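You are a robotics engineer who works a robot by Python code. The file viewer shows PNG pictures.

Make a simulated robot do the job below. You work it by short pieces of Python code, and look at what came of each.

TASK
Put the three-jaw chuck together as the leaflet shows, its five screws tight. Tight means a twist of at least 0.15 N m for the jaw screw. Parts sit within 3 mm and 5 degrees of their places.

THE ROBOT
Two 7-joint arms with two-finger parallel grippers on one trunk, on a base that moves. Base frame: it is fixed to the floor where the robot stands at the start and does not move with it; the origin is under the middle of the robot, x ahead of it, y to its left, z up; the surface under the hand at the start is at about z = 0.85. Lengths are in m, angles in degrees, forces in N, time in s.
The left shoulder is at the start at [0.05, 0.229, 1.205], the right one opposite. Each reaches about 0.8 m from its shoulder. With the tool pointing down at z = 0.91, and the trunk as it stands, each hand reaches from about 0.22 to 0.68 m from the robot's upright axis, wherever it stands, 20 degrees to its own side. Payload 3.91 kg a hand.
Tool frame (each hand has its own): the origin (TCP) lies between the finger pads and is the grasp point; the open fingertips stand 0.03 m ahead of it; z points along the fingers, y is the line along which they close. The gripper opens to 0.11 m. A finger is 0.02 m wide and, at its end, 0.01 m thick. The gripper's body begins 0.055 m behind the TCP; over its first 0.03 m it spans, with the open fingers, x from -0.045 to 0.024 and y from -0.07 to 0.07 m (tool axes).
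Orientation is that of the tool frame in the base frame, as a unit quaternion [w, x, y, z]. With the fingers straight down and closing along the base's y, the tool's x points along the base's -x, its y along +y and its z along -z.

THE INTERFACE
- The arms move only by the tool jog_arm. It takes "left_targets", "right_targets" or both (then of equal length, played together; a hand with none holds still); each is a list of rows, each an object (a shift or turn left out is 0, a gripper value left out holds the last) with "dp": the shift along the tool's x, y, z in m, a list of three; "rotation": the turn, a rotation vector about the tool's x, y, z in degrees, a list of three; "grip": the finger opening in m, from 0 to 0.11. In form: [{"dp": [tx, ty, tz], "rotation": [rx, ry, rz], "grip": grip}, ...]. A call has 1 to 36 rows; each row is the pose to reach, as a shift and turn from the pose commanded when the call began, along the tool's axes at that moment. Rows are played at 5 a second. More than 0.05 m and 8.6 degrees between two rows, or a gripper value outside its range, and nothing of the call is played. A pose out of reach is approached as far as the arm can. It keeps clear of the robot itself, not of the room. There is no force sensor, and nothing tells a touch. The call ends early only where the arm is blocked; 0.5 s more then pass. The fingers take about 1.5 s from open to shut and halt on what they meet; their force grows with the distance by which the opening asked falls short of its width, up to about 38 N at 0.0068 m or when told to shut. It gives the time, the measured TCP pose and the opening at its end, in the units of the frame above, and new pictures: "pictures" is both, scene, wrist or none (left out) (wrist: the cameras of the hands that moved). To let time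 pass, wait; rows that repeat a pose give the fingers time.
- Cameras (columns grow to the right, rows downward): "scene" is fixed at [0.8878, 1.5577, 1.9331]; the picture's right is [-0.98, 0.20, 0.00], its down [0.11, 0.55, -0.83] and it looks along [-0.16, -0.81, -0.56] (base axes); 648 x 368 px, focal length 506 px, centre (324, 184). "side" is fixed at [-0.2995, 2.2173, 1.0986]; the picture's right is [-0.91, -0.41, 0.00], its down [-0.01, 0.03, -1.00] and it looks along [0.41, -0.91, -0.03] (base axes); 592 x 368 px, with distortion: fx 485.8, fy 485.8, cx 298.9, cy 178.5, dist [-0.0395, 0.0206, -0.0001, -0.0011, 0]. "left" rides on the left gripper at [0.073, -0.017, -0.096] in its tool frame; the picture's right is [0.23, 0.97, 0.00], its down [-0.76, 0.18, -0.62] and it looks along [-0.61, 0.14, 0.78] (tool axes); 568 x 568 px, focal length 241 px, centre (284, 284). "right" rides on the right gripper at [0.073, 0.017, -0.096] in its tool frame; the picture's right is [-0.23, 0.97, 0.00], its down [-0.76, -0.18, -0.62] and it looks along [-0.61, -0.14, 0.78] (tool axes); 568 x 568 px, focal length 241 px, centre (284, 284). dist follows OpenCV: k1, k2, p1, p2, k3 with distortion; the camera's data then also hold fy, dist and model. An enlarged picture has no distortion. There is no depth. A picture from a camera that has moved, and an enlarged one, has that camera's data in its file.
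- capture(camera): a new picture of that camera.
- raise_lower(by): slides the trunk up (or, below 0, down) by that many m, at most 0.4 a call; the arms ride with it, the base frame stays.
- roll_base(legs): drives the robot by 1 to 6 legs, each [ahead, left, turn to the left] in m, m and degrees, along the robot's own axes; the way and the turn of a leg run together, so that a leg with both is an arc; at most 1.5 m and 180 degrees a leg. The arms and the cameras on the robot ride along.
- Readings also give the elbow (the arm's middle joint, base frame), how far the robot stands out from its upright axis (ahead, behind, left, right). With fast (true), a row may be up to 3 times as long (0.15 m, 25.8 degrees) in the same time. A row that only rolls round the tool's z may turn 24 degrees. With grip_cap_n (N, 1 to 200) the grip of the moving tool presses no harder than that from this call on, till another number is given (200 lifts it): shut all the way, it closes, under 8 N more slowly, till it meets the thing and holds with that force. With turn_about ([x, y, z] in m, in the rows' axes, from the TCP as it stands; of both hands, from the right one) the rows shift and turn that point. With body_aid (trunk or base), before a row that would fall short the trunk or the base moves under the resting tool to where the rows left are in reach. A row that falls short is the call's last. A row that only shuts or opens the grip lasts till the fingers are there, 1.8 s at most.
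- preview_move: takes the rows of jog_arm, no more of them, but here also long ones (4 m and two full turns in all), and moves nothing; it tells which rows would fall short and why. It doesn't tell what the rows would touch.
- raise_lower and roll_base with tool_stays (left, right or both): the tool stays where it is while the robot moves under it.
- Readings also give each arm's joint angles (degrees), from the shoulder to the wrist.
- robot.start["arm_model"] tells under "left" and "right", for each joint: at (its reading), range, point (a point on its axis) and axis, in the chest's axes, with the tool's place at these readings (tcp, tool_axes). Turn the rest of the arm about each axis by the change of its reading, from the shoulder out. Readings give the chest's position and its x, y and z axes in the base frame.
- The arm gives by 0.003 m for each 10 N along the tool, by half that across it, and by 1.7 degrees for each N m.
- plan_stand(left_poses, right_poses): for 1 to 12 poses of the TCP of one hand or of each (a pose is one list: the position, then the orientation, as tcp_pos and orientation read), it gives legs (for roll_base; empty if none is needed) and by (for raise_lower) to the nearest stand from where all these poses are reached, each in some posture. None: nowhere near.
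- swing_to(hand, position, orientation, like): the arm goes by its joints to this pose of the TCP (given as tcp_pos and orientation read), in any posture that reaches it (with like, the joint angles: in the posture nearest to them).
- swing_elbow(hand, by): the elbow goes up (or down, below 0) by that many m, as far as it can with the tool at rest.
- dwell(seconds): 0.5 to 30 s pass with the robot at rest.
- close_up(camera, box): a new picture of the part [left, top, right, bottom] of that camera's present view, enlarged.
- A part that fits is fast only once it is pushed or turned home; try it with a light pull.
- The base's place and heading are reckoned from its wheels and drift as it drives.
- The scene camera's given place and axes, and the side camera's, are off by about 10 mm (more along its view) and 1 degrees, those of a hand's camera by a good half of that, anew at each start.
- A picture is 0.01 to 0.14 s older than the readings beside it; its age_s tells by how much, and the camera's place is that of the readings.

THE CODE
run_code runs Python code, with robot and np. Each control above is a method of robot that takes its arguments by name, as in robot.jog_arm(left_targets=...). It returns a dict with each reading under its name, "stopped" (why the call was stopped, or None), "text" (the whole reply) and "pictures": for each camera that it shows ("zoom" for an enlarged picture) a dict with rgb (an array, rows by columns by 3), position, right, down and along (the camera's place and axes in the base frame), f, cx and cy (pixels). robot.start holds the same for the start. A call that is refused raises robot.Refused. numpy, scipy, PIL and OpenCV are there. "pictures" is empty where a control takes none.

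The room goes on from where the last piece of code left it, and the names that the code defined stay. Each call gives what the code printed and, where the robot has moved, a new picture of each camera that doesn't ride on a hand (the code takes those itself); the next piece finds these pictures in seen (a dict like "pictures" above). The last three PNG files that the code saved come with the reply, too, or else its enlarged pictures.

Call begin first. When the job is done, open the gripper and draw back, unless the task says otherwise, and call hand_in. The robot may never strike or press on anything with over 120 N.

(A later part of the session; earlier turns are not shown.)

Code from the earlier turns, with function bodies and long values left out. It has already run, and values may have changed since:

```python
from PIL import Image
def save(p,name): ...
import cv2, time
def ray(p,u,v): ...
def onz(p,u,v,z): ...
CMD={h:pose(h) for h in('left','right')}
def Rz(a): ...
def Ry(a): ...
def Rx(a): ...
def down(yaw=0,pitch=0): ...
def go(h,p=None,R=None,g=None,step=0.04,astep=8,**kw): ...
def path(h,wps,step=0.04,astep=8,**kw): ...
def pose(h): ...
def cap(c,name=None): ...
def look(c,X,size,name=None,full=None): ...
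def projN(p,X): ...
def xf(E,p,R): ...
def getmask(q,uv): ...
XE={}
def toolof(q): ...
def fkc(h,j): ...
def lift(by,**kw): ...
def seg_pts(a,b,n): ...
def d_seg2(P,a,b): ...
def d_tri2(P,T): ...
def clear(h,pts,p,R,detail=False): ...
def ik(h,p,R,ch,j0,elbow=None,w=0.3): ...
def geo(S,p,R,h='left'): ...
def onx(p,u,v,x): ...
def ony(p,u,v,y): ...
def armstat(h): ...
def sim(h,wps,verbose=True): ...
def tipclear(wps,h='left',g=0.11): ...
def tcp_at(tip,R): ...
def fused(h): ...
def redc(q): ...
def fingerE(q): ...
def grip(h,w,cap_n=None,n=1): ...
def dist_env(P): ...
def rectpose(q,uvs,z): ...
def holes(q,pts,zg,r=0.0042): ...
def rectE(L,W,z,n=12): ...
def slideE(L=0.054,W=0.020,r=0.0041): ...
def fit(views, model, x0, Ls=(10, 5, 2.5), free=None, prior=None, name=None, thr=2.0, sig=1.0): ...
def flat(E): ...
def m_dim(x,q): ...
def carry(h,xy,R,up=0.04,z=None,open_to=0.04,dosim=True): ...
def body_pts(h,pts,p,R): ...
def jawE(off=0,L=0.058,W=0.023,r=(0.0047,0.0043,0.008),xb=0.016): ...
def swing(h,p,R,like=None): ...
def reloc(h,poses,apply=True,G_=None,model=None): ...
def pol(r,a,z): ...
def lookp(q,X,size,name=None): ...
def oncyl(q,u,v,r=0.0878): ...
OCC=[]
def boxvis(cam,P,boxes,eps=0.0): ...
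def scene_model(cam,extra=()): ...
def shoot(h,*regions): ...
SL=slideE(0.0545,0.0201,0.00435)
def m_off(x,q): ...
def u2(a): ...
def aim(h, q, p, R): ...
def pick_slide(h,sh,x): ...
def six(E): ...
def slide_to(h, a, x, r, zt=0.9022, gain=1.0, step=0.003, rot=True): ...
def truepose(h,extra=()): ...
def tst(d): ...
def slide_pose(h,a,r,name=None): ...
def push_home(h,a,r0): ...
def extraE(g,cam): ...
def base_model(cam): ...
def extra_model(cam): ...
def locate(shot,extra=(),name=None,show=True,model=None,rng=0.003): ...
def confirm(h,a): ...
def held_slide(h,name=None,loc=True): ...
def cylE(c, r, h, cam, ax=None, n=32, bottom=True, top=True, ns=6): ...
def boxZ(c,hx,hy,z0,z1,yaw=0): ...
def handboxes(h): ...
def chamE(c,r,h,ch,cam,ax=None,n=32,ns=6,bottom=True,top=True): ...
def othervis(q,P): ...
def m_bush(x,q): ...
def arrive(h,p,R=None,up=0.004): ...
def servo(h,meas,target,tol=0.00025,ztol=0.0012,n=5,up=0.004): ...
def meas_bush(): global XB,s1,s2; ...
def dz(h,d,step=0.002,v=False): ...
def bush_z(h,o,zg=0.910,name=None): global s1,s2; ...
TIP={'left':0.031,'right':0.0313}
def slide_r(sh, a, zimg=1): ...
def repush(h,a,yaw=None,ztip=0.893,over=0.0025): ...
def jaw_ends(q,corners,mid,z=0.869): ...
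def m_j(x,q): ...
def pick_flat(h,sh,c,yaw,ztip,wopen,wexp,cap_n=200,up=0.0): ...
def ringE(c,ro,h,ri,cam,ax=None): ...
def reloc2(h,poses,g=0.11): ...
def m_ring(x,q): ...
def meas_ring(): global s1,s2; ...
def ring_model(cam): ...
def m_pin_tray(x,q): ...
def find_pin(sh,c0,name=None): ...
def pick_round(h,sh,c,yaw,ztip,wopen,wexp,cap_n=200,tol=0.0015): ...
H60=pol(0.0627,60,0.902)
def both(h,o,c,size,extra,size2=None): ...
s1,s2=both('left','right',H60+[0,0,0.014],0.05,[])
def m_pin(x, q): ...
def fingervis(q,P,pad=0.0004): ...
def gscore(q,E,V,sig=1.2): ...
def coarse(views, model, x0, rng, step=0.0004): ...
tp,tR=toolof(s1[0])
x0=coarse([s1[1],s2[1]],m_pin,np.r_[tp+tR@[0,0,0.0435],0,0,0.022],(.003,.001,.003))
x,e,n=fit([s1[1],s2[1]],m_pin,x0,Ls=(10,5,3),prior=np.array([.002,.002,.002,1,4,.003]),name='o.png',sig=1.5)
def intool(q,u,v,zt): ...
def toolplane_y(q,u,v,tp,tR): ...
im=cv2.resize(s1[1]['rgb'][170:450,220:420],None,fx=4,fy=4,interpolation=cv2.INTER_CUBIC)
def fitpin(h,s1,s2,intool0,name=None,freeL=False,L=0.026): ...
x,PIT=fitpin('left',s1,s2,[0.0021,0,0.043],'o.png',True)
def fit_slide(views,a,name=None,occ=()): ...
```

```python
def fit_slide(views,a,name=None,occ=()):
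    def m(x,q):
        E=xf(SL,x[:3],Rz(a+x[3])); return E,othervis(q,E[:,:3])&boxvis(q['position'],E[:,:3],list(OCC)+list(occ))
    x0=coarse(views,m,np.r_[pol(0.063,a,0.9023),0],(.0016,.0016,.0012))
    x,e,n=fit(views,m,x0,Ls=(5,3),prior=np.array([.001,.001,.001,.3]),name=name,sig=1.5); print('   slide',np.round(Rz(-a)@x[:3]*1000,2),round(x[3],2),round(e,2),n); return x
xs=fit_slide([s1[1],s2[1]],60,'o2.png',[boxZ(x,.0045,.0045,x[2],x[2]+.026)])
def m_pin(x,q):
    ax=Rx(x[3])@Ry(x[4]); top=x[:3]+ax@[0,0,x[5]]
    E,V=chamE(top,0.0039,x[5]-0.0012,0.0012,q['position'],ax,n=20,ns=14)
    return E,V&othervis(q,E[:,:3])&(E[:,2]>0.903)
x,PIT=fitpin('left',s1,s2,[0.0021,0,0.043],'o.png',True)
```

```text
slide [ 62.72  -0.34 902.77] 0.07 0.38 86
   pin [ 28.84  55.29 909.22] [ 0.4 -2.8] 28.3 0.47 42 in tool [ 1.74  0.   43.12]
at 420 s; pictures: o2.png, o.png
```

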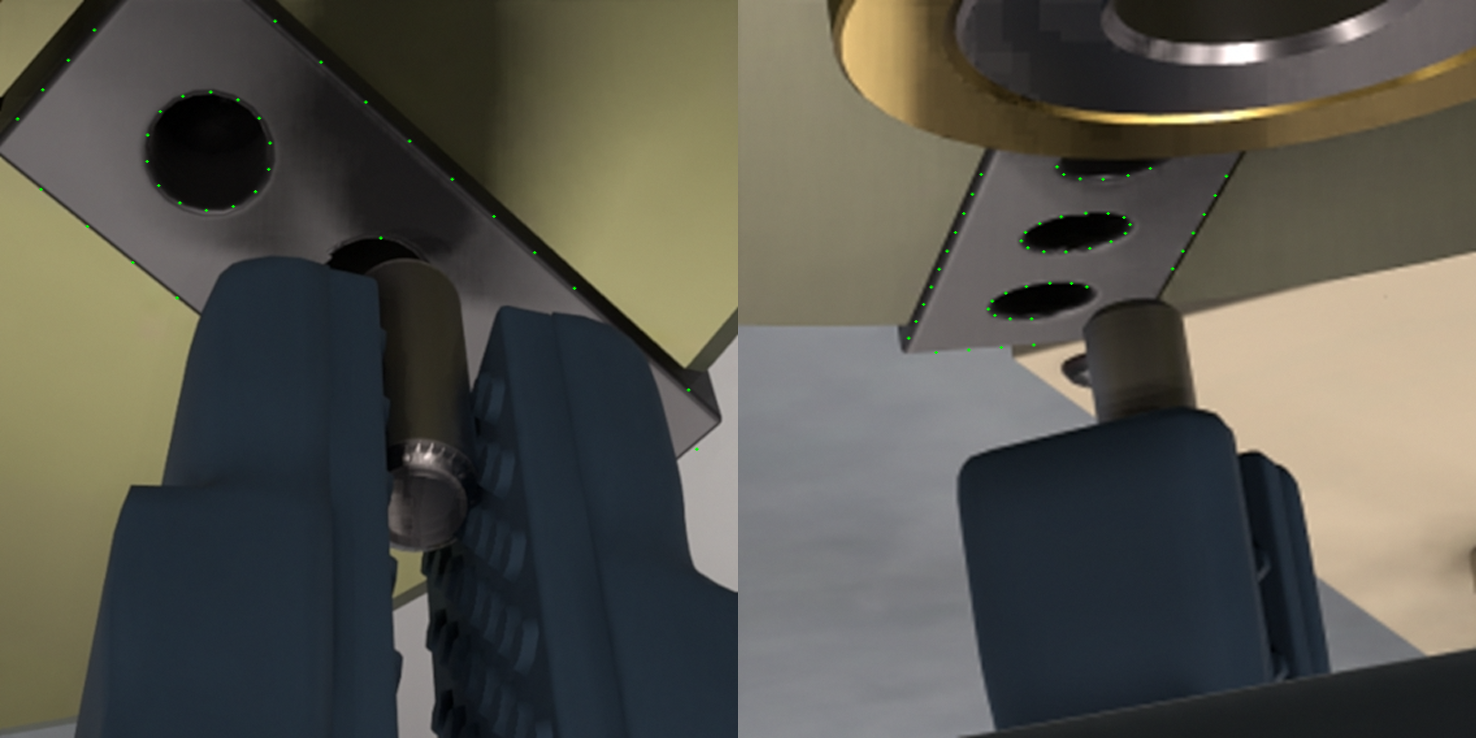

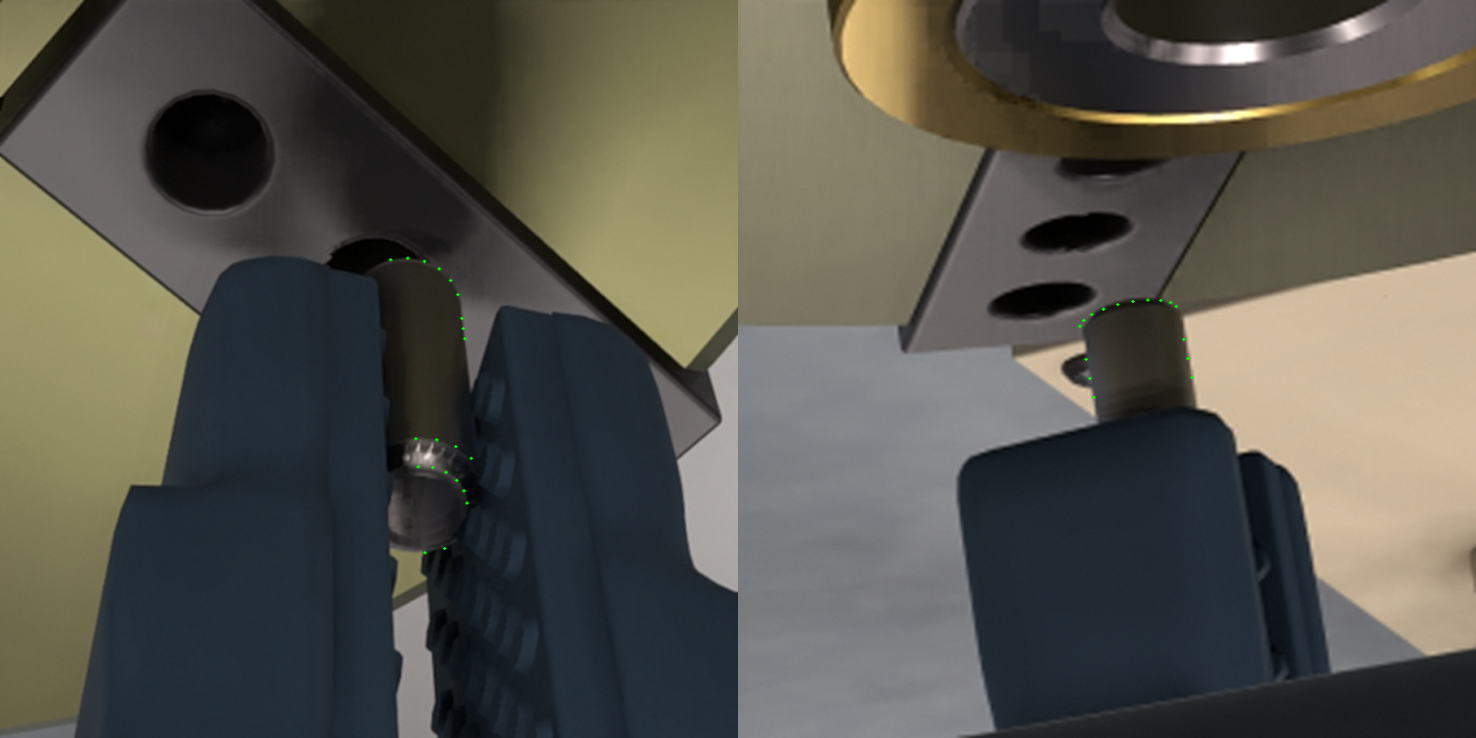

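```python
SHOW=False
def truetool(h,extra=()):
    o='left' if h=='right' else 'right'; p,_=pose(h); sh=shoot(h,([p[0]*.6,p[1]*.6,0.902],0.2))
    return locate(sh,extra=list(extra)+handboxes(o),show=SHOW)
def held_at(h,it,extra=()):
    def m():
        tp,tR=truetool(h,extra); return tp+tR@np.array(it)
    return m
def sink(h,meas,steps,lag=0.002):
    c=meas(); z0=c[2]-CMD[h][0][2]
    for d in steps:
        dz(h,-d); c=meas(); lg=c[2]-CMD[h][0][2]-z0; print('   at',np.round(c*1000,2),'lag',round(lg*1000,2))
        if lg>lag: return False
    return True
PIT=np.array([0.00185,0,0.0431]); tgt=np.array([xs[0],xs[1],0.9045])
m=held_at('left',PIT); print(servo('left',m,tgt,tol=0.0005,n=6))
print(sink('left',m,[0.004,0.004,0.0035]))
s1,s2=both('left','right',H60+[0,0,0.01],0.05,[]); save(s1[1],'z.png'); save(s2[1],'z2.png')
```

```text
off mm [-2.93  1.13  4.77]
   off mm [-0.35 -1.12  0.38]
   off mm [ 0.67 -0.51  0.4 ]
   off mm [-0.1  -0.36  0.8 ]
True
   at [ 31.53  53.71 901.43] lag 0.13
   at [ 31.73  53.78 897.01] lag -0.3
   at [ 31.85  54.55 893.89] lag 0.09
True
at 425 s; pictures: scene, side, z.png, z2.png
```

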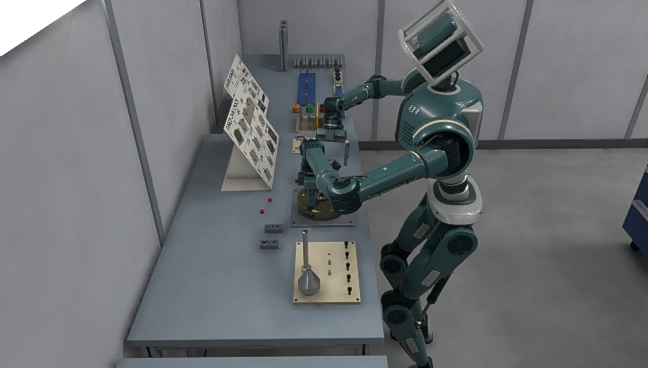

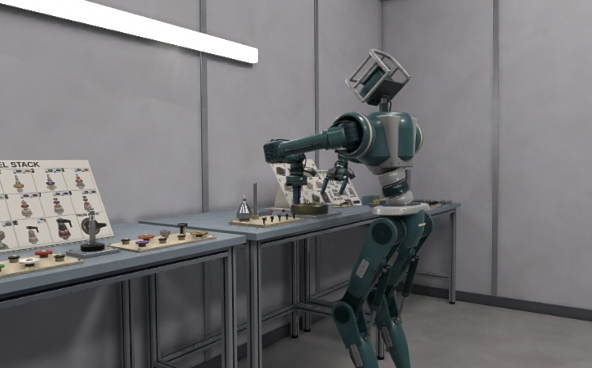

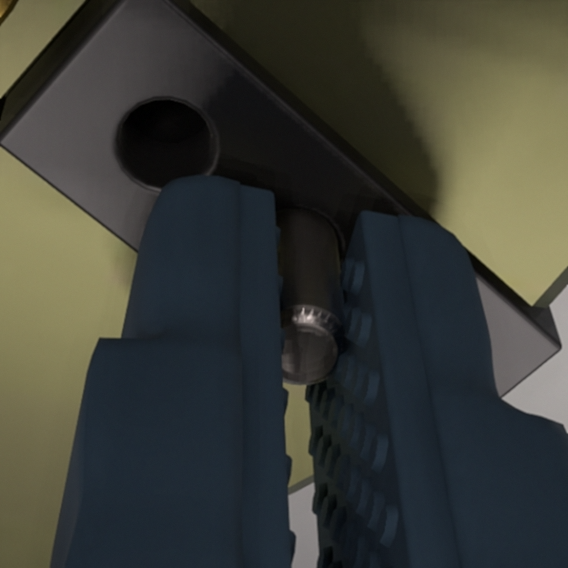

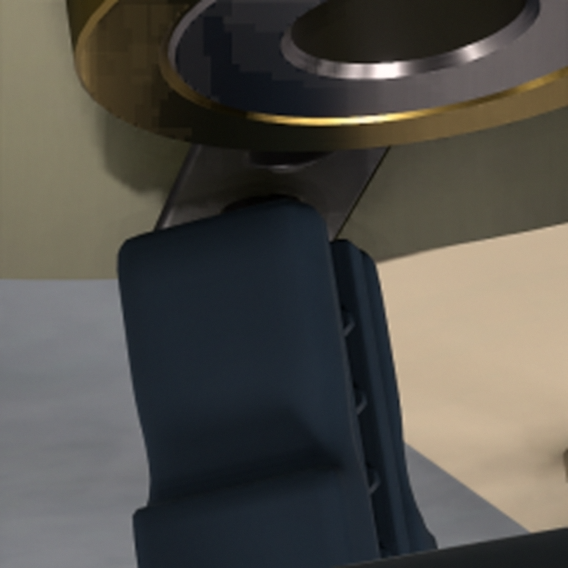

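```python
def pin_top(h,o,c,name=None,zg=0.917):
    global s1,s2
    s1,s2=both(h,o,np.array([c[0],c[1],0.912]),0.05,[])
    def m(x,q):
        ax=Rx(x[3])@Ry(x[4]); E,V=chamE(x[:3],0.0039,0.013,0.0012,q['position'],ax,n=24,ns=10,bottom=False); return E,V&othervis(q,E[:,:3])
    x0=coarse([s1[1],s2[1]],m,np.r_[c[0],c[1],zg,0,0],(.0012,.0012,.005))
    x,e,n=fit([s1[1],s2[1]],m,x0,Ls=(5,3),prior=np.array([.001,.001,.001,1,1]),name=name,sig=1.5); print('   pin top',np.round(x[:3]*1000,2),np.round(x[3:],1),round(e,2),n); return x
def press(h,c,ztop,over=0.003,w=0.0):
    # fingertips come down on a part whose top is at ztop; gives the height at which they stop
    grip(h,w,None,2); tp,_=truetool(h)
    go(h,CMD[h][0]+np.array([c[0],c[1],ztop+TIP[h]+0.003])-tp,None,step=0.004,verbose=False,chk=False); out=[]
    for d in(0.003+over/2,over/2):
        dz(h,-d); tp,_=truetool(h); out.append(round((tp[2]-TIP[h])*1000,2))
    print('   pressed, tips at',out); dz(h,0.012+over,0.006); return out[-1]/1000
grip('left',0.03,None,2); dz('left',0.025,0.01)
x=pin_top('left','right',xs,'o.png')
press('left',x,x[2]); grip('left',0.035); x=pin_top('left','right',xs,'o2.png'); PINTOP={60:x}
```

```text
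left grip 0.0304
   pin top [ 31.6   54.45 919.02] [ 0.2 -0.3] 0.27 109
left grip 0.0
   pressed, tips at [np.float64(918.84), np.float64(918.96)]
left grip 0.0349
   pin top [ 31.63  54.48 919.01] [ 0.1 -0.3] 0.41 110
at 433 s; pictures: scene, side, o.png, o2.png
```

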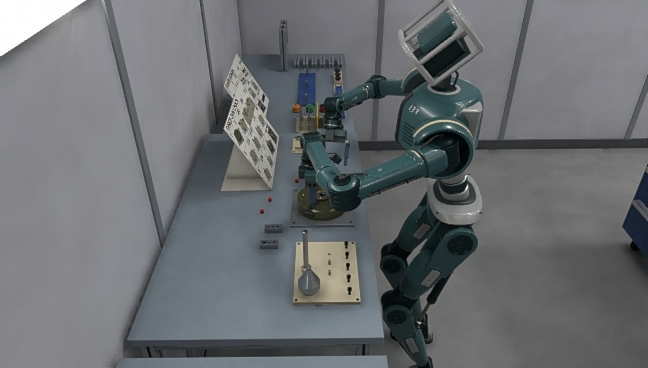

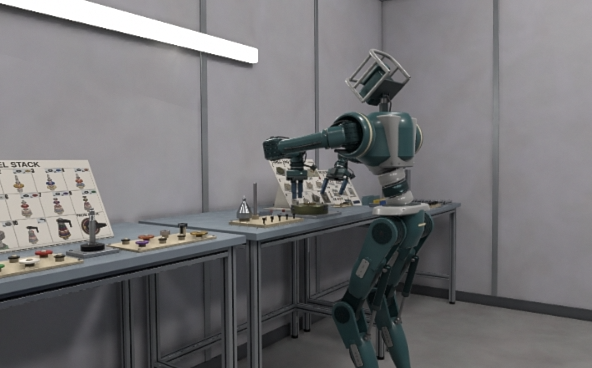

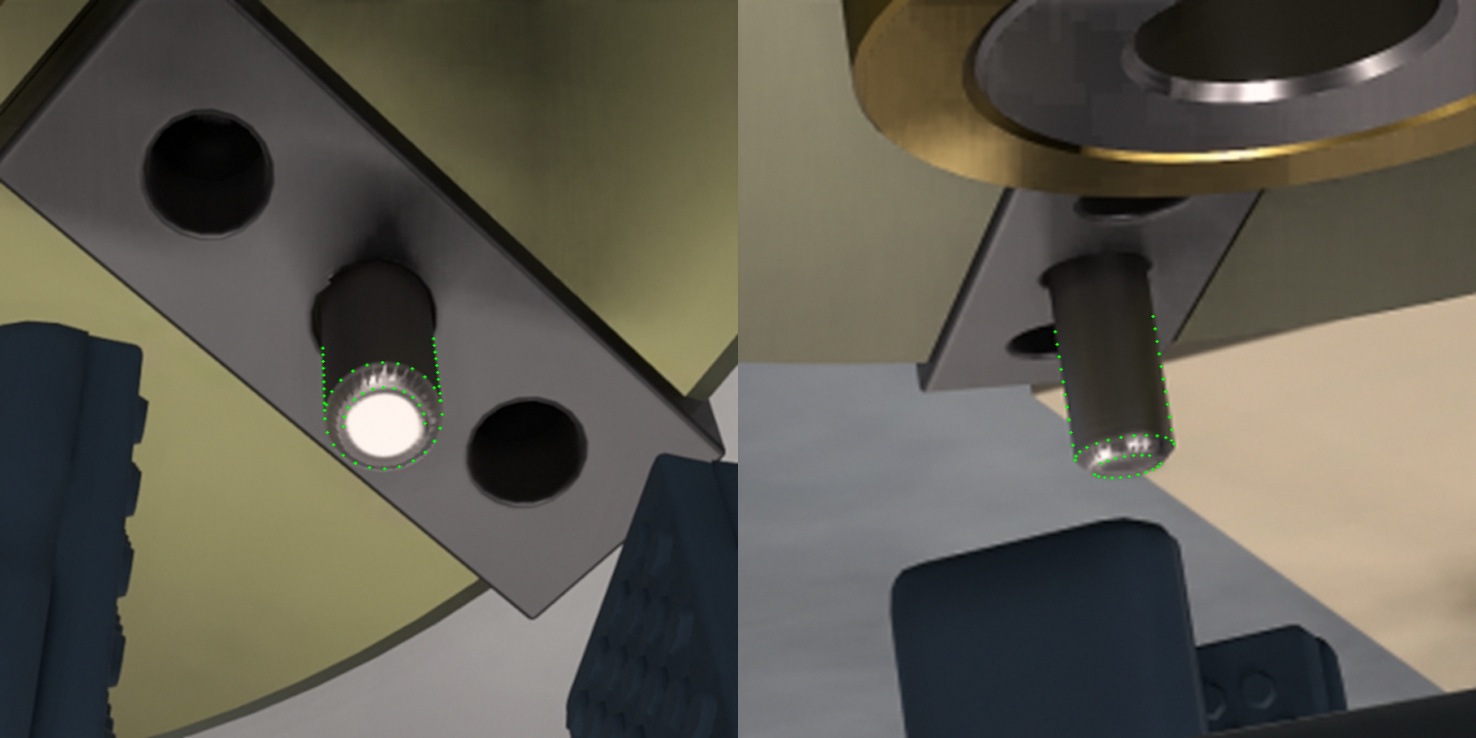

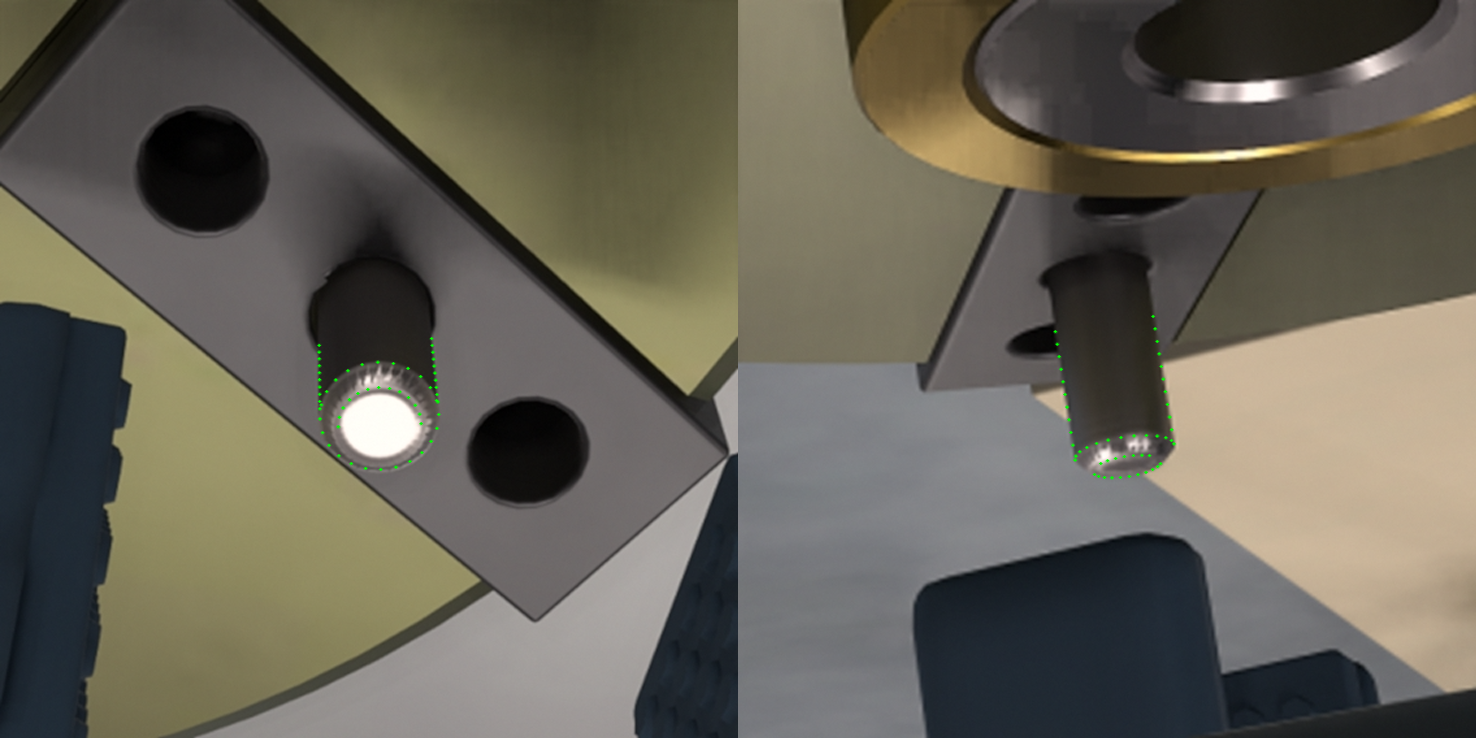

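```python
print(pose('left'),pose('right'))
```

```text
save (p, name)
ray (p, u, v)
onz (p, u, v, z)
proj (p, X)
q2R (q)
R2q (R)
upd (r)
pose (h)
sync (h=None)
Rz (a)
Ry (a)
Rx (a)
down (yaw=0, pitch=0)
mkrows (h, wps, step=0.04, astep=8)
torows (h, poses)
play (h, poses, verbose=True, chk=True, **kw)
stat (h)
path (h, wps, step=0.04, astep=8, **kw)
prev (h, wps)
cap (c, name=None)
zoom (c, box, name=None, rot=False)
tri (obs)
gray (p)
matches (p1, p2, m1=None, m2=None, ratio=0.75)
m ()
onplane (p, u, v, c, n)
rect (p, c, ex, ey, w, h, res)
panel (cam, p, u, v, name, size=0.1)
TR ()
b2t (p)
t2b (p)
base ()
drive (x, y, a, **kw)
conv (p, c)
setpose (q, p, R)
app (q)
look (c, X, size, name=None, full=None)
caltour (h, lst)
sheet (ims, name, cols=4, s=380)
projN (p, X)
gmask (c)
blob (q, X, kind, rad=16)
setHE (x)
res (x)
line (a, b, n=10, m=0.08)
circ (c, r, n=36, a0=0, a1=360)
xf (E, p, R)
getmask (q, uv)
findedges (q, E, L, vis=None, thr=3.0, sig=0.7)
overlay (q, E, name=None, k=2, vis=None, meas=None, col=(255, 0, 0))
chuckE (g, cam)
pnp (q, G, Ls=(3, 2, 1.2), model=None)
camR (q)
unpack (x)
fitcmd (key)
shiftT (dp, dyaw)
toolof (q)
fuse (q)
_conv (p, c)
ori (az, tilt, roll)
fkc (h, j)
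chest ()
fk (h, j=None, ch=None)
_play (h, poses, verbose=True, **kw)
check (h, poses)
lift (by, **kw)
seg_pts (a, b, n)
d_seg2 (P, a, b)
d_tri2 (P, T)
dist_env (P)
body_pts (h, pts, p, R)
clear (h, pts, p, R, detail=False)
ik (h, p, R, ch, j0, elbow=None, w=0.3)
geo (S, p, R, h='left')
onx (p, u, v, x)
ony (p, u, v, y)
armstat (h)
sim (h, wps, verbose=True)
tipclear (wps, h='left', g=0.11)
tcp_at (tip, R)
fused (h)
redc (q)
fingerE (q)
grip (h, w, cap_n=None, n=1)
_de (P)
rectpose (q, uvs, z)
holes (q, pts, zg, r=0.0042)
rectE (L, W, z, n=12)
slideE (L=0.054, W=0.02, r=0.0041)
fingervis (q, P, pad=0.0004)
fit (views, model, x0, Ls=(10, 5, 2.5), free=None, prior=None, name=None, thr=2.0, sig=1.0)
flat (E)
m_dim (x, q)
carry (h, xy, R, up=0.04, z=None, open_to=0.04, dosim=True)
_bp (h, pts, p, R)
jawE (off=0, L=0.058, W=0.023, r=(0.0047, 0.0043, 0.008), xb=0.016)
m_j (x, q)
swing (h, p, R, like=None)
reloc (h, poses, apply=True, G_=None, model=None)
pol (r, a, z)
lookp (q, X, size, name=None)
oncyl (q, u, v, r=0.0878)
boxvis (cam, P, boxes, eps=0.0)
base_model (cam)
scene_model (cam, extra=())
locate (shot, extra=(), name=None, show=True, model=None, rng=0.003)
shoot (h, *regions)
m_off (x, q)
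u2 (a)
aim (h, q, p, R)
pick_slide (h, sh, x)
six (E)
held_slide (h, name=None, loc=True)
slide_to (h, a, x, r, zt=0.9022, gain=1.0, step=0.003, rot=True)
truepose (h, extra=())
tst (d)
slide_pose (h, a, r, name=None)
push_home (h, a, r0)
extraE (g, cam)
extra_model (cam)
confirm (h, a)
cylE (c, r, h, cam, ax=None, n=32, bottom=True, top=True, ns=6)
m_bush (x, q)
boxZ (c, hx, hy, z0, z1, yaw=0)
handboxes (h)
both (h, o, c, size, extra, size2=None)
chamE (c, r, h, ch, cam, ax=None, n=32, ns=6, bottom=True, top=True)
othervis (q, P)
arrive (h, p, R=None, up=0.004)
servo (h, meas, target, tol=0.00025, ztol=0.0012, n=5, up=0.004)
meas_bush ()
dz (h, d, step=0.002, v=False)
bush_z (h, o, zg=0.91, name=None)
slide_r (sh, a, zimg=1)
repush (h, a, yaw=None, ztip=0.893, over=0.0025)
jaw_ends (q, corners, mid, z=0.869)
pick_flat (h, sh, c, yaw, ztip, wopen, wexp, cap_n=200, up=0.0)
ringE (c, ro, h, ri, cam, ax=None)
reloc2 (h, poses, g=0.11)
m_ring (x, q)
meas_ring ()
ring_model (cam)
m_pin_tray (x, q)
find_pin (sh, c0, name=None)
m_pin (x, q)
gscore (q, E, V, sig=1.2)
coarse (views, model, x0, rng, step=0.0004)
intool (q, u, v, zt)
toolplane_y (q, u, v, tp, tR)
fitpin (h, s1, s2, intool0, name=None, freeL=False, L=0.026)
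fit_slide (views, a, name=None, occ=())
truetool (h, extra=())
held_at (h, it, extra=())
sink (h, meas, steps, lag=0.002)
pin_top (h, o, c, name=None, zg=0.917)
press (h, c, ztop, over=0.003, w=0.0)
(array([0.0312, 0.0553, 0.9625]), array([[-1.    ,  0.0022, -0.0002],
       [ 0.0022,  1.    ,  0.002 ],
       [ 0.0002,  0.002 , -1.    ]])) (array([-0.029 , -0.1627,  0.97  ]), array([[-0.1537, -0.9843,  0.087 ],
       [-0.8515,  0.1766,  0.4938],
       [-0.5014,  0.0018, -0.8652]]))
at 433 s; pictures: none, as the robot has not moved
```

```python
wp=[([0.0,0.07,1.02],down(0),0.024),([-0.04,0.2,1.02],down(0)),([-0.03,0.3065,1.02],down(0))]
print(sim('left',wp))
path('left',wp,verbose=True)
a=look('scene',[0,0.32,1.03],0.45,'a.png'); b=look('side',[0,0.32,1.03],0.45,'b.png'); q=cap('left','c.png')
```

```text
worst (0.06520297689921467, 'body', 'rod', array([-0.03 ,  0.306,  1.02 ])) end j [  81.   81.  -80.  124.  -91.   92. -132.] elbow [-0.2466  0.5148  1.2002]
(0.06520297689921467, 'body', 'rod', array([-0.03 ,  0.306,  1.02 ]))
left t 434.9 p [-0.031   0.3076  1.0199] err mm [-1.   1.1 -0.1] rot [ 0.   0.  -0.1] g 0.0241 j [80.0, 80.8, -79.0, 124.0, -90.6, 91.9, -132.3]
at 435 s; pictures: scene, side, a.png, b.png, c.png
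```

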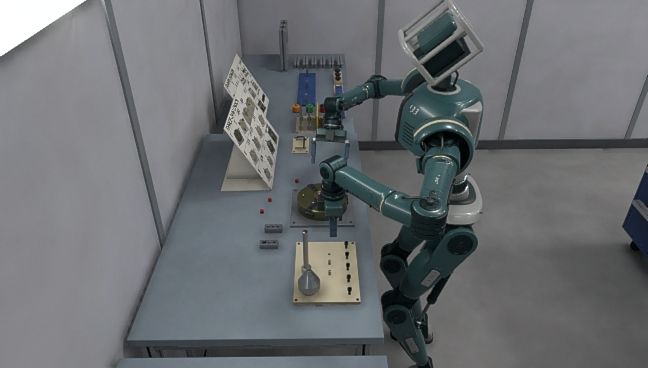

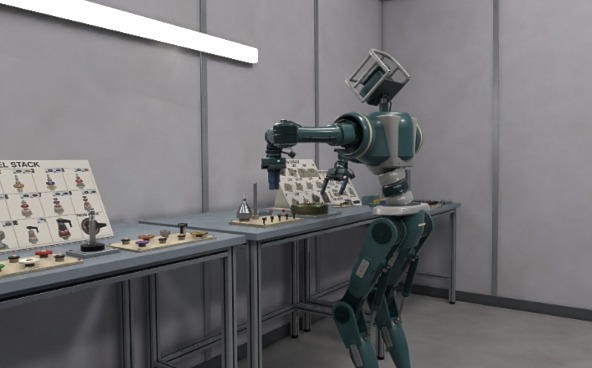

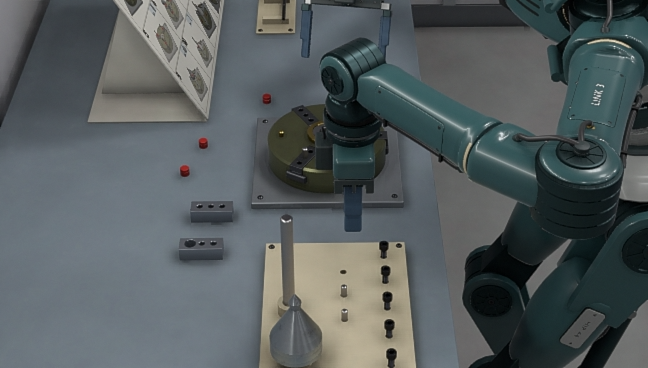

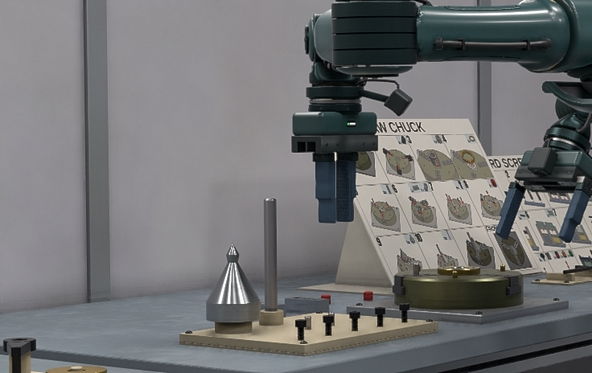

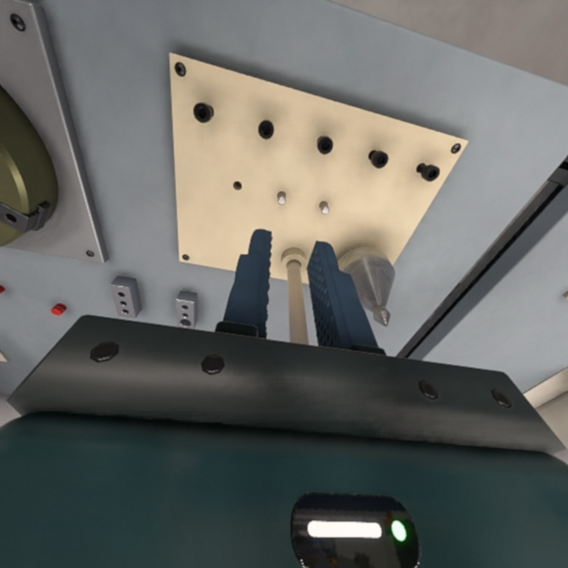

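```python
go('left',[-0.019,0.3065,0.925],down(0),step=0.02)
def m_pin_tray(x,q):
    E,V=chamE(x[:3],x[3],x[2]-0.862,0.0012,q['position'],n=20); V[40:50]=False; return E,V
sh=shoot('left',([-0.0165,0.3065,0.872],0.05))
x=find_pin(sh,[-0.0165,0.3065,0.879],'a.png'); save(sh[0],'c.png')
b=look('scene',[0,0.32,0.95],0.3,'b.png')
```

```text
left t 436.4 p [-0.0194  0.3064  0.9246] err mm [-0.4 -0.1 -0.4] rot [ 0.1  0.  -0.1] g 0.0241 j [69.0, 76.8, -85.2, 118.6, -101.8, 78.7, -132.6]
pin [-18.77 306.72 879.     4.  ] 0.51 14
at 436 s; pictures: scene, side, a.png, c.png, b.png
```

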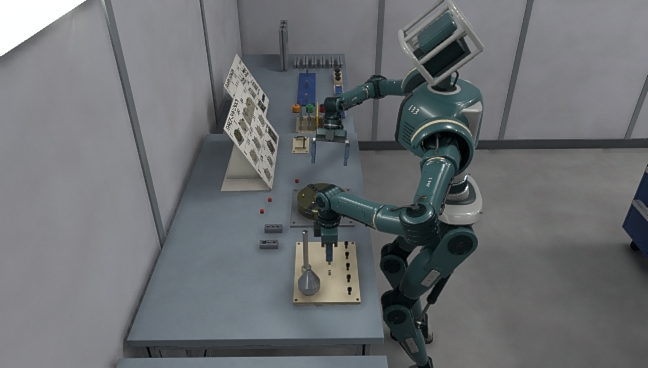

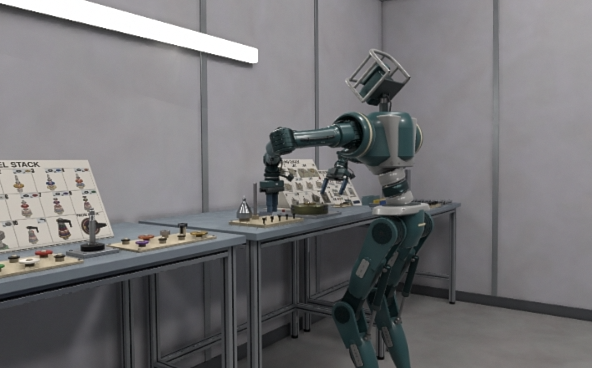

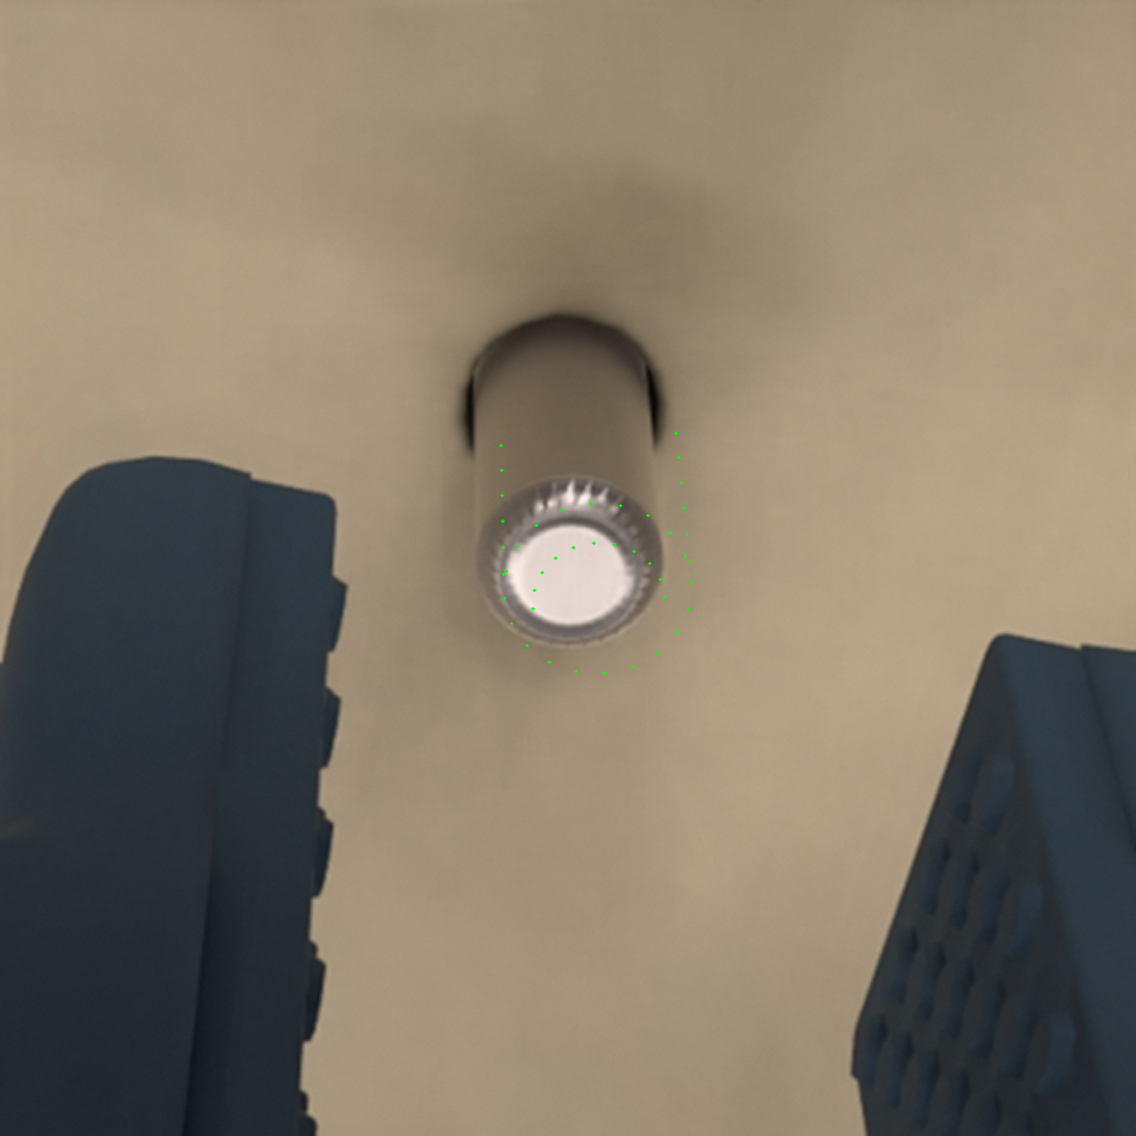

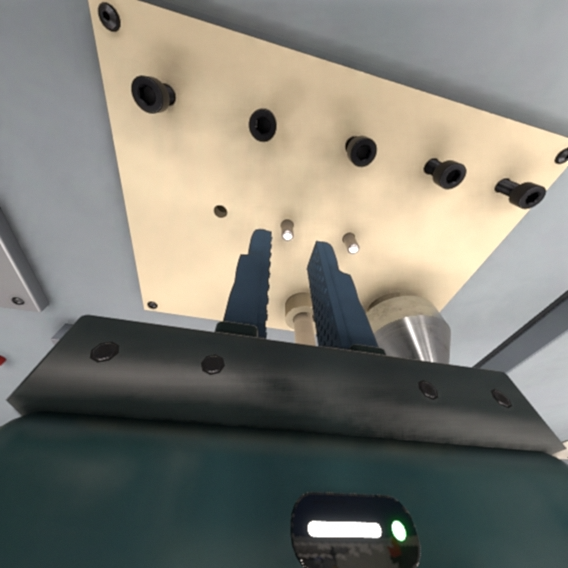

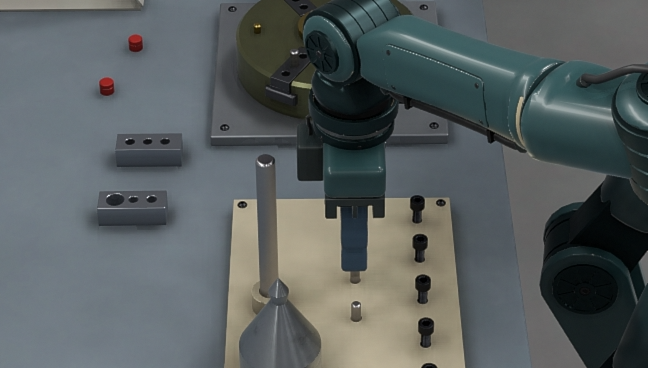

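```python
q=sh[1]
for z in(0.877,0.879,0.881): print(z,onz(q,571/2,574/2,z), onz(q,563/2,405/2,z-0.0175))
c0=onz(q,571/2,574/2,0.879)
x,e,n=fit([q],m_pin_tray,[c0[0],c0[1],0.879,0.0039],Ls=(4,2.5),free=[0,1],name='a.png'); print(x,e,n)
```

```text
0.877 [-0.0189  0.3055  0.877 ] [-0.0186  0.3056  0.8595]
0.879 [-0.0198  0.3052  0.879 ] [-0.0194  0.3054  0.8615]
0.881 [-0.0208  0.305   0.881 ] [-0.0203  0.3051  0.8635]
[-0.0198  0.3052  0.879   0.0039] 0.5310099031991962 39
at 436 s; pictures: a.png
```

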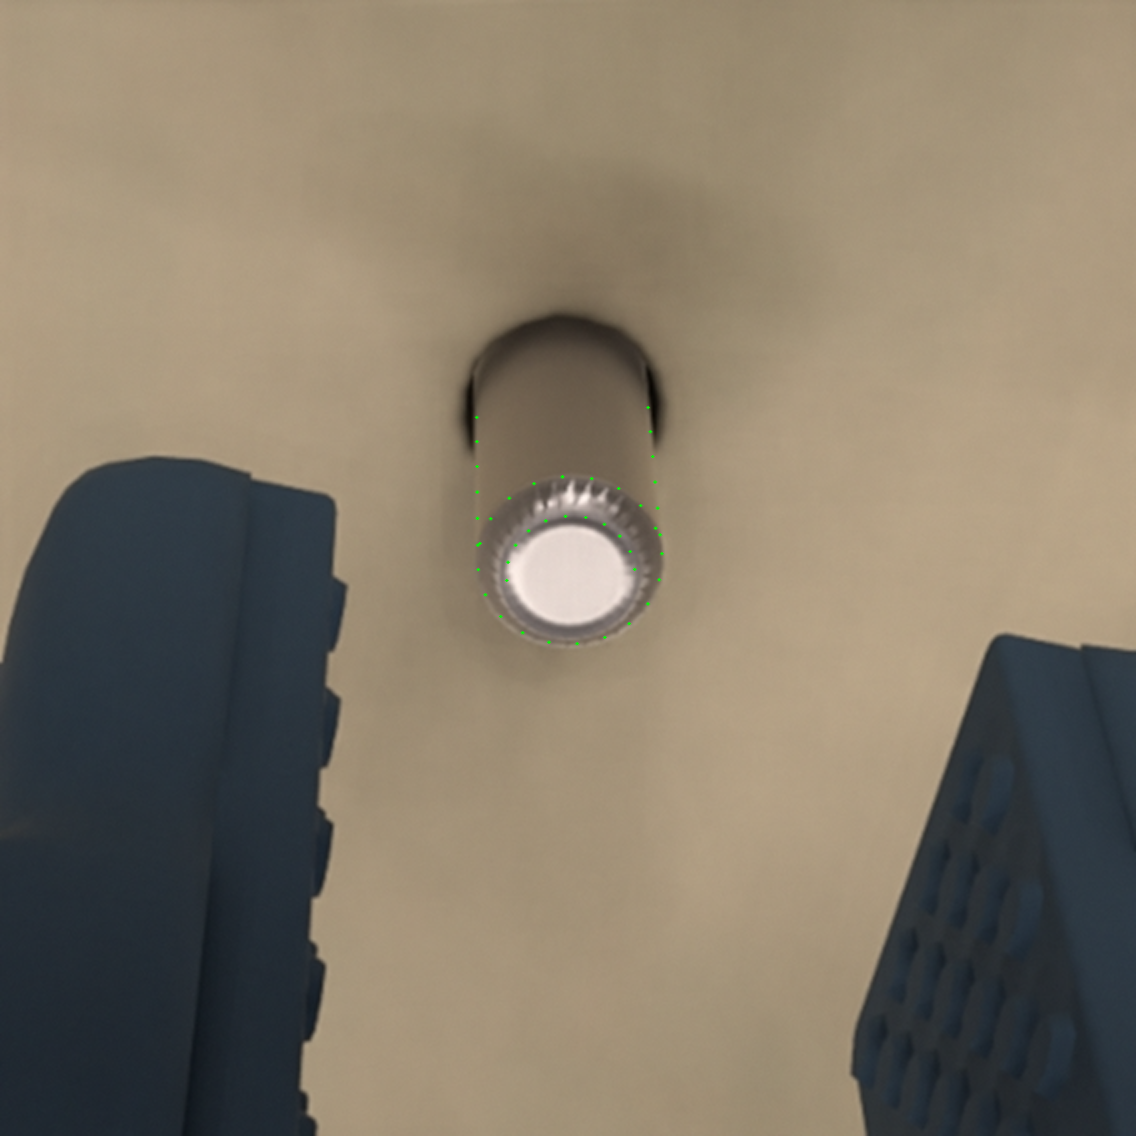

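```python
pick_round('left',sh,x[:2],0,0.865,0.024,0.0065)
dz('left',0.016,0.004); dz('left',0.05,0.02)
go('right',pol(0.185,-100,0.968),down(80,30),verbose=False)
c=pol(0.0628,-60,0.9026)
wp=[([-0.03,0.25,0.99],down(0)),([0.0,0.05,0.99],down(0)),(c+[0,0,0.075],down(0))]
print(sim('left',wp)); path('left',wp,step=0.03); go('left',c+[0,0,0.052],step=0.01)
PINBOX=[boxZ(PINTOP[60][:2],0.004,0.004,0.902,0.919)]
s1,s2=both('left','right',c+[0,0,0.008],0.075,PINBOX)
xp,PIT=fitpin('left',s1,s2,[0,0,0.043],'a.png',L=0.0265)
xs=fit_slide([s1[1],s2[1]],-60,'b.png',[boxZ(xp[:2],0.004,0.004,xp[2],xp[2]+0.026)])
```

```text
left grip 0.0065
worst (0.03246301007652191, 'body', 'rod', array([-0.023,  0.287,  0.971])) end j [ 81.  12. -86.  89. -99.  92. -99.] elbow [-0.0343  0.2389  1.1611]
(0.03246301007652191, 'body', 'rod', array([-0.023,  0.287,  0.971]))
left t 445.3 p [ 0.0295 -0.0563  0.9753] err mm [-1.9 -1.9 -2.3] rot [ 0.2  0.  -0.1] g 0.0065 j [80.3, 11.6, -85.4, 89.0, -99.5, 92.6, -98.5]
left t 446.3 p [ 0.0297 -0.0546  0.9528] err mm [-1.7 -0.2 -1.8] rot [ 0.1  0.  -0.1] g 0.0065 j [78.2, 11.7, -87.0, 88.2, -101.5, 90.3, -99.2]
   pin [ 29.49 -53.96 910.05] [-0.4 -0.6] 26.5 0.33 34 in tool [ 0.29 -0.02 43.38]
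   slide [ 62.48   0.37 902.71] 0.18 0.38 131
at 446 s; pictures: scene, side, a.png, b.png
```

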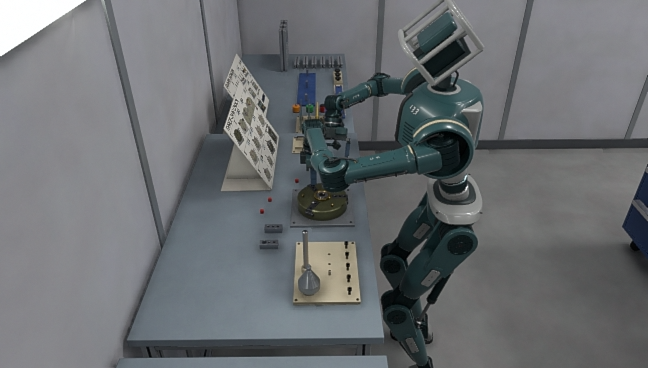

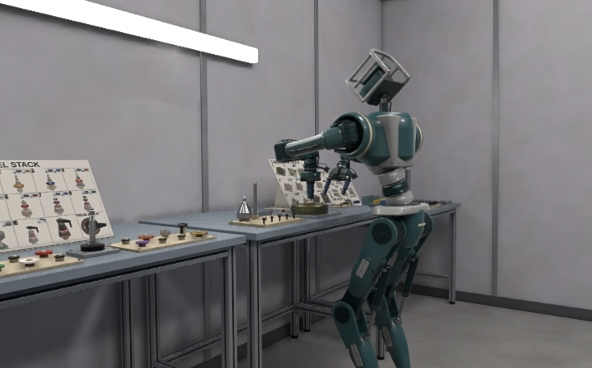

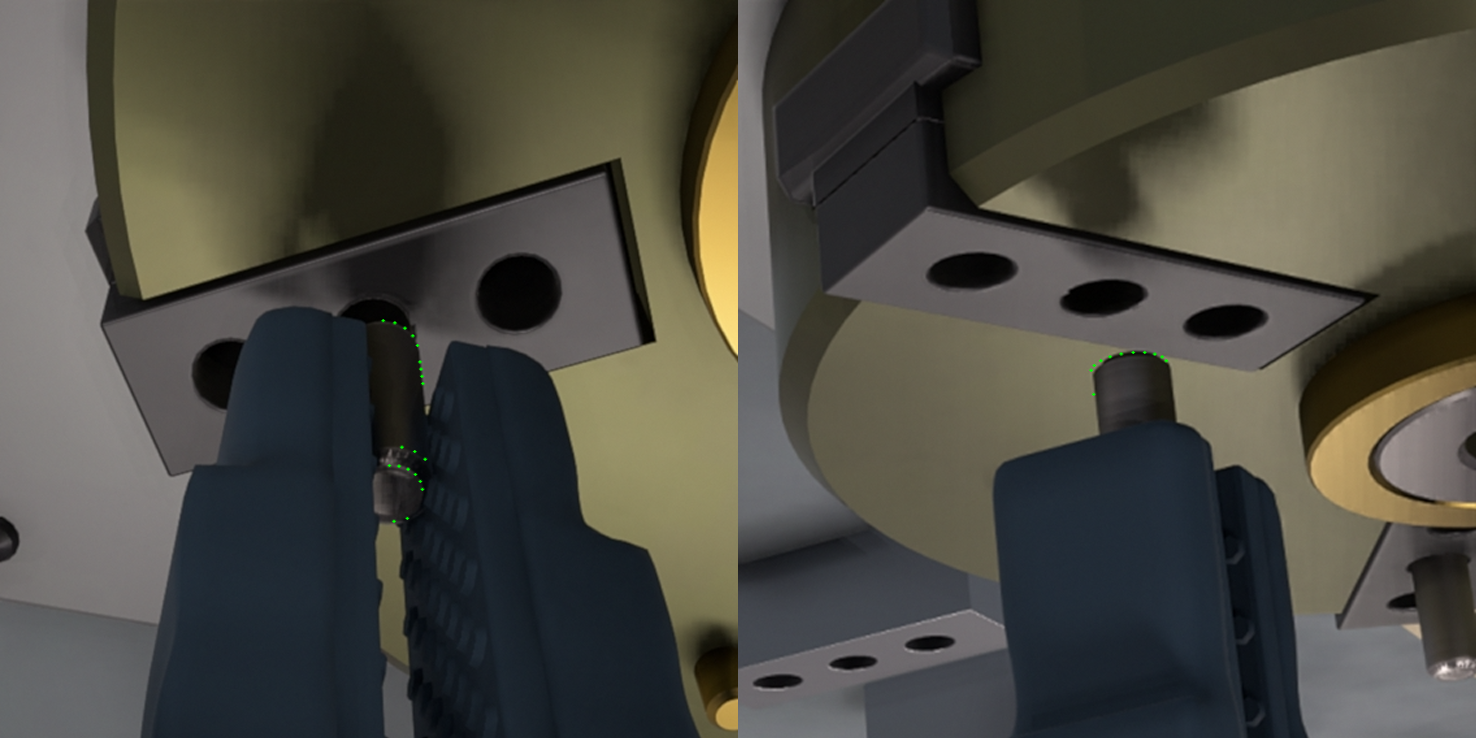

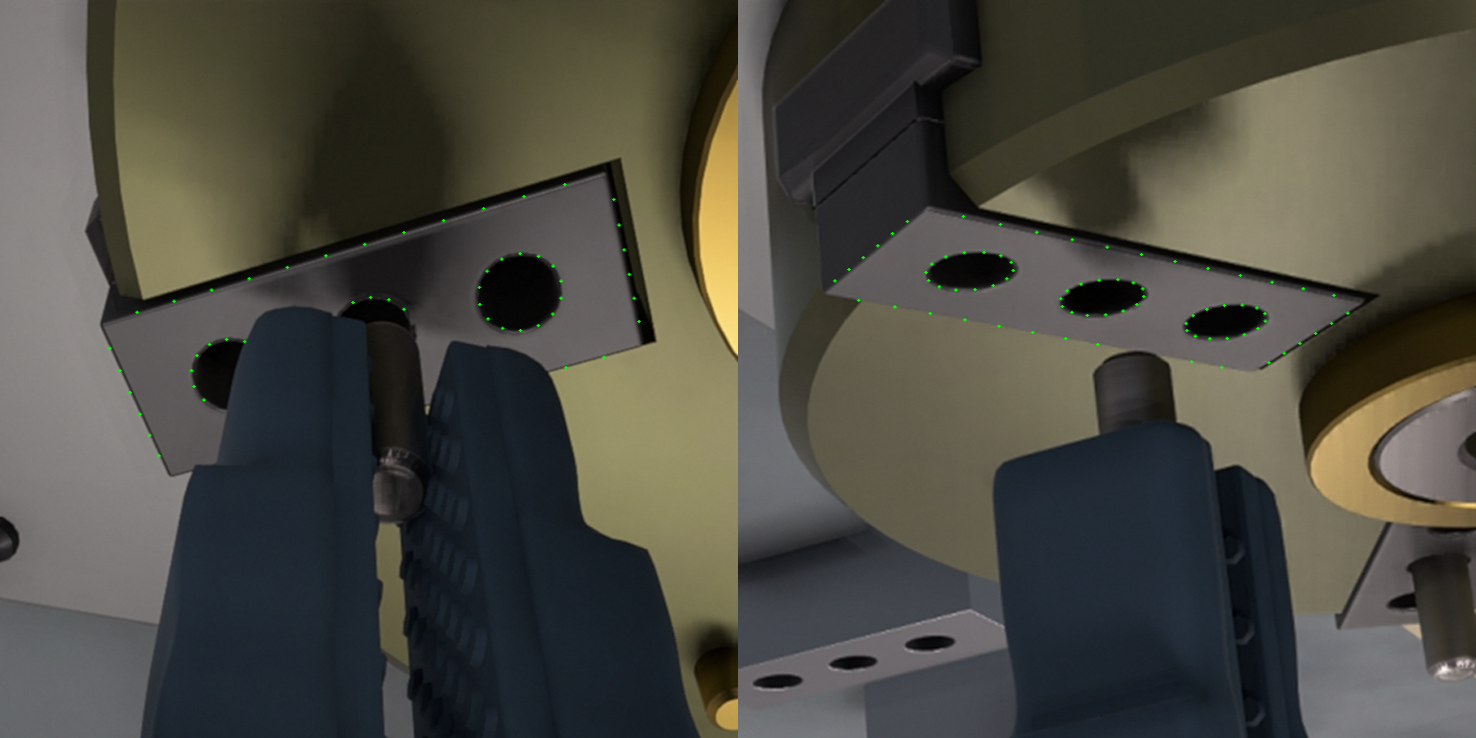

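```python
ms=held_at('left',PIT,PINBOX)
ok=servo('left',ms,[xs[0],xs[1],0.9048],tol=0.0005,n=6); print(ok)
if ok:
    ok=sink('left',ms,[0.004,0.004,0.0035]); print(ok)
a=look('right',c+[0,0,0.008],0.075,'a.png')
```

```text
off mm [-2.07 -0.04  5.24]
   off mm [ 0.48  0.49 -0.18]
   off mm [ 1.27 -0.81 -1.16]
   off mm [-0.85  0.06  0.36]
   off mm [0.05 0.09 0.97]
True
   at [ 31.3  -53.78 901.27] lag -0.49
   at [ 31.37 -53.87 896.62] lag -1.14
   at [ 31.42 -53.91 892.89] lag -1.37
True
at 453 s; pictures: scene, side, a.png
```

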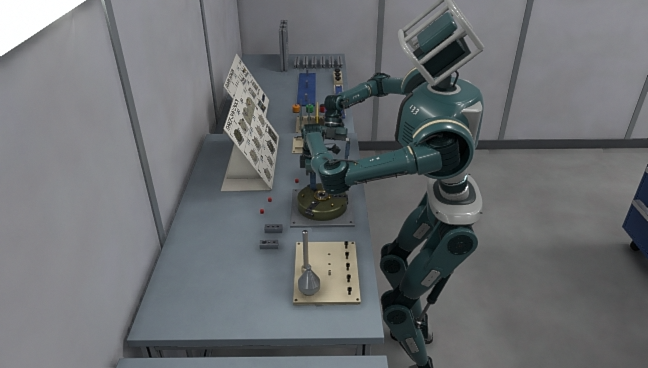

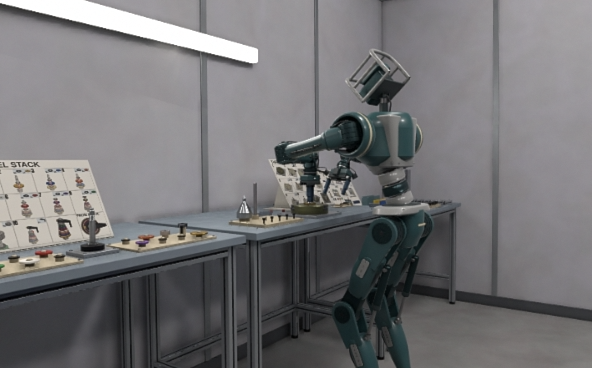

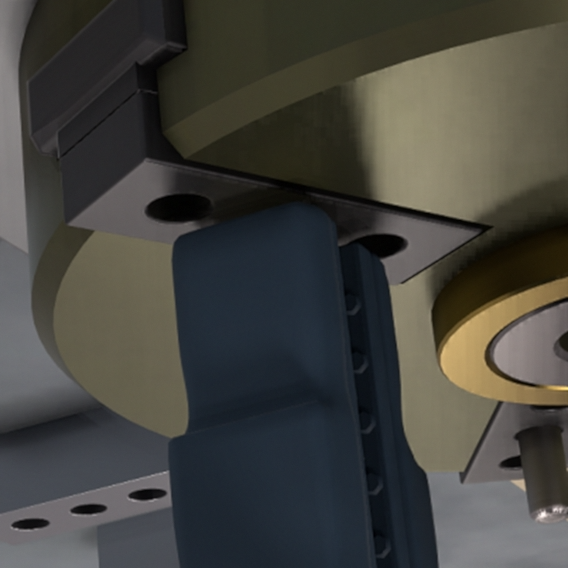

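```python
grip('left',0.03,None,2); dz('left',0.025,0.008)
x=pin_top('left','right',xs,'a.png')
press('left',x[:2],x[2])
grip('left',0.03,None,2)
x=pin_top('left','right',xs,'b.png'); PINTOP[-60]=x
PINBOX.append(boxZ(x[:2],0.004,0.004,0.902,0.919))
```

```text
left grip 0.0305
   pin top [ 31.19 -53.89 919.05] [-0.1 -0. ] 0.56 99
left grip 0.0
   pressed, tips at [np.float64(918.99), np.float64(918.98)]
left grip 0.0298
   pin top [ 31.2  -53.9  919.06] [-0.3  0.2] 0.61 106
at 460 s; pictures: scene, side, a.png, b.png
```

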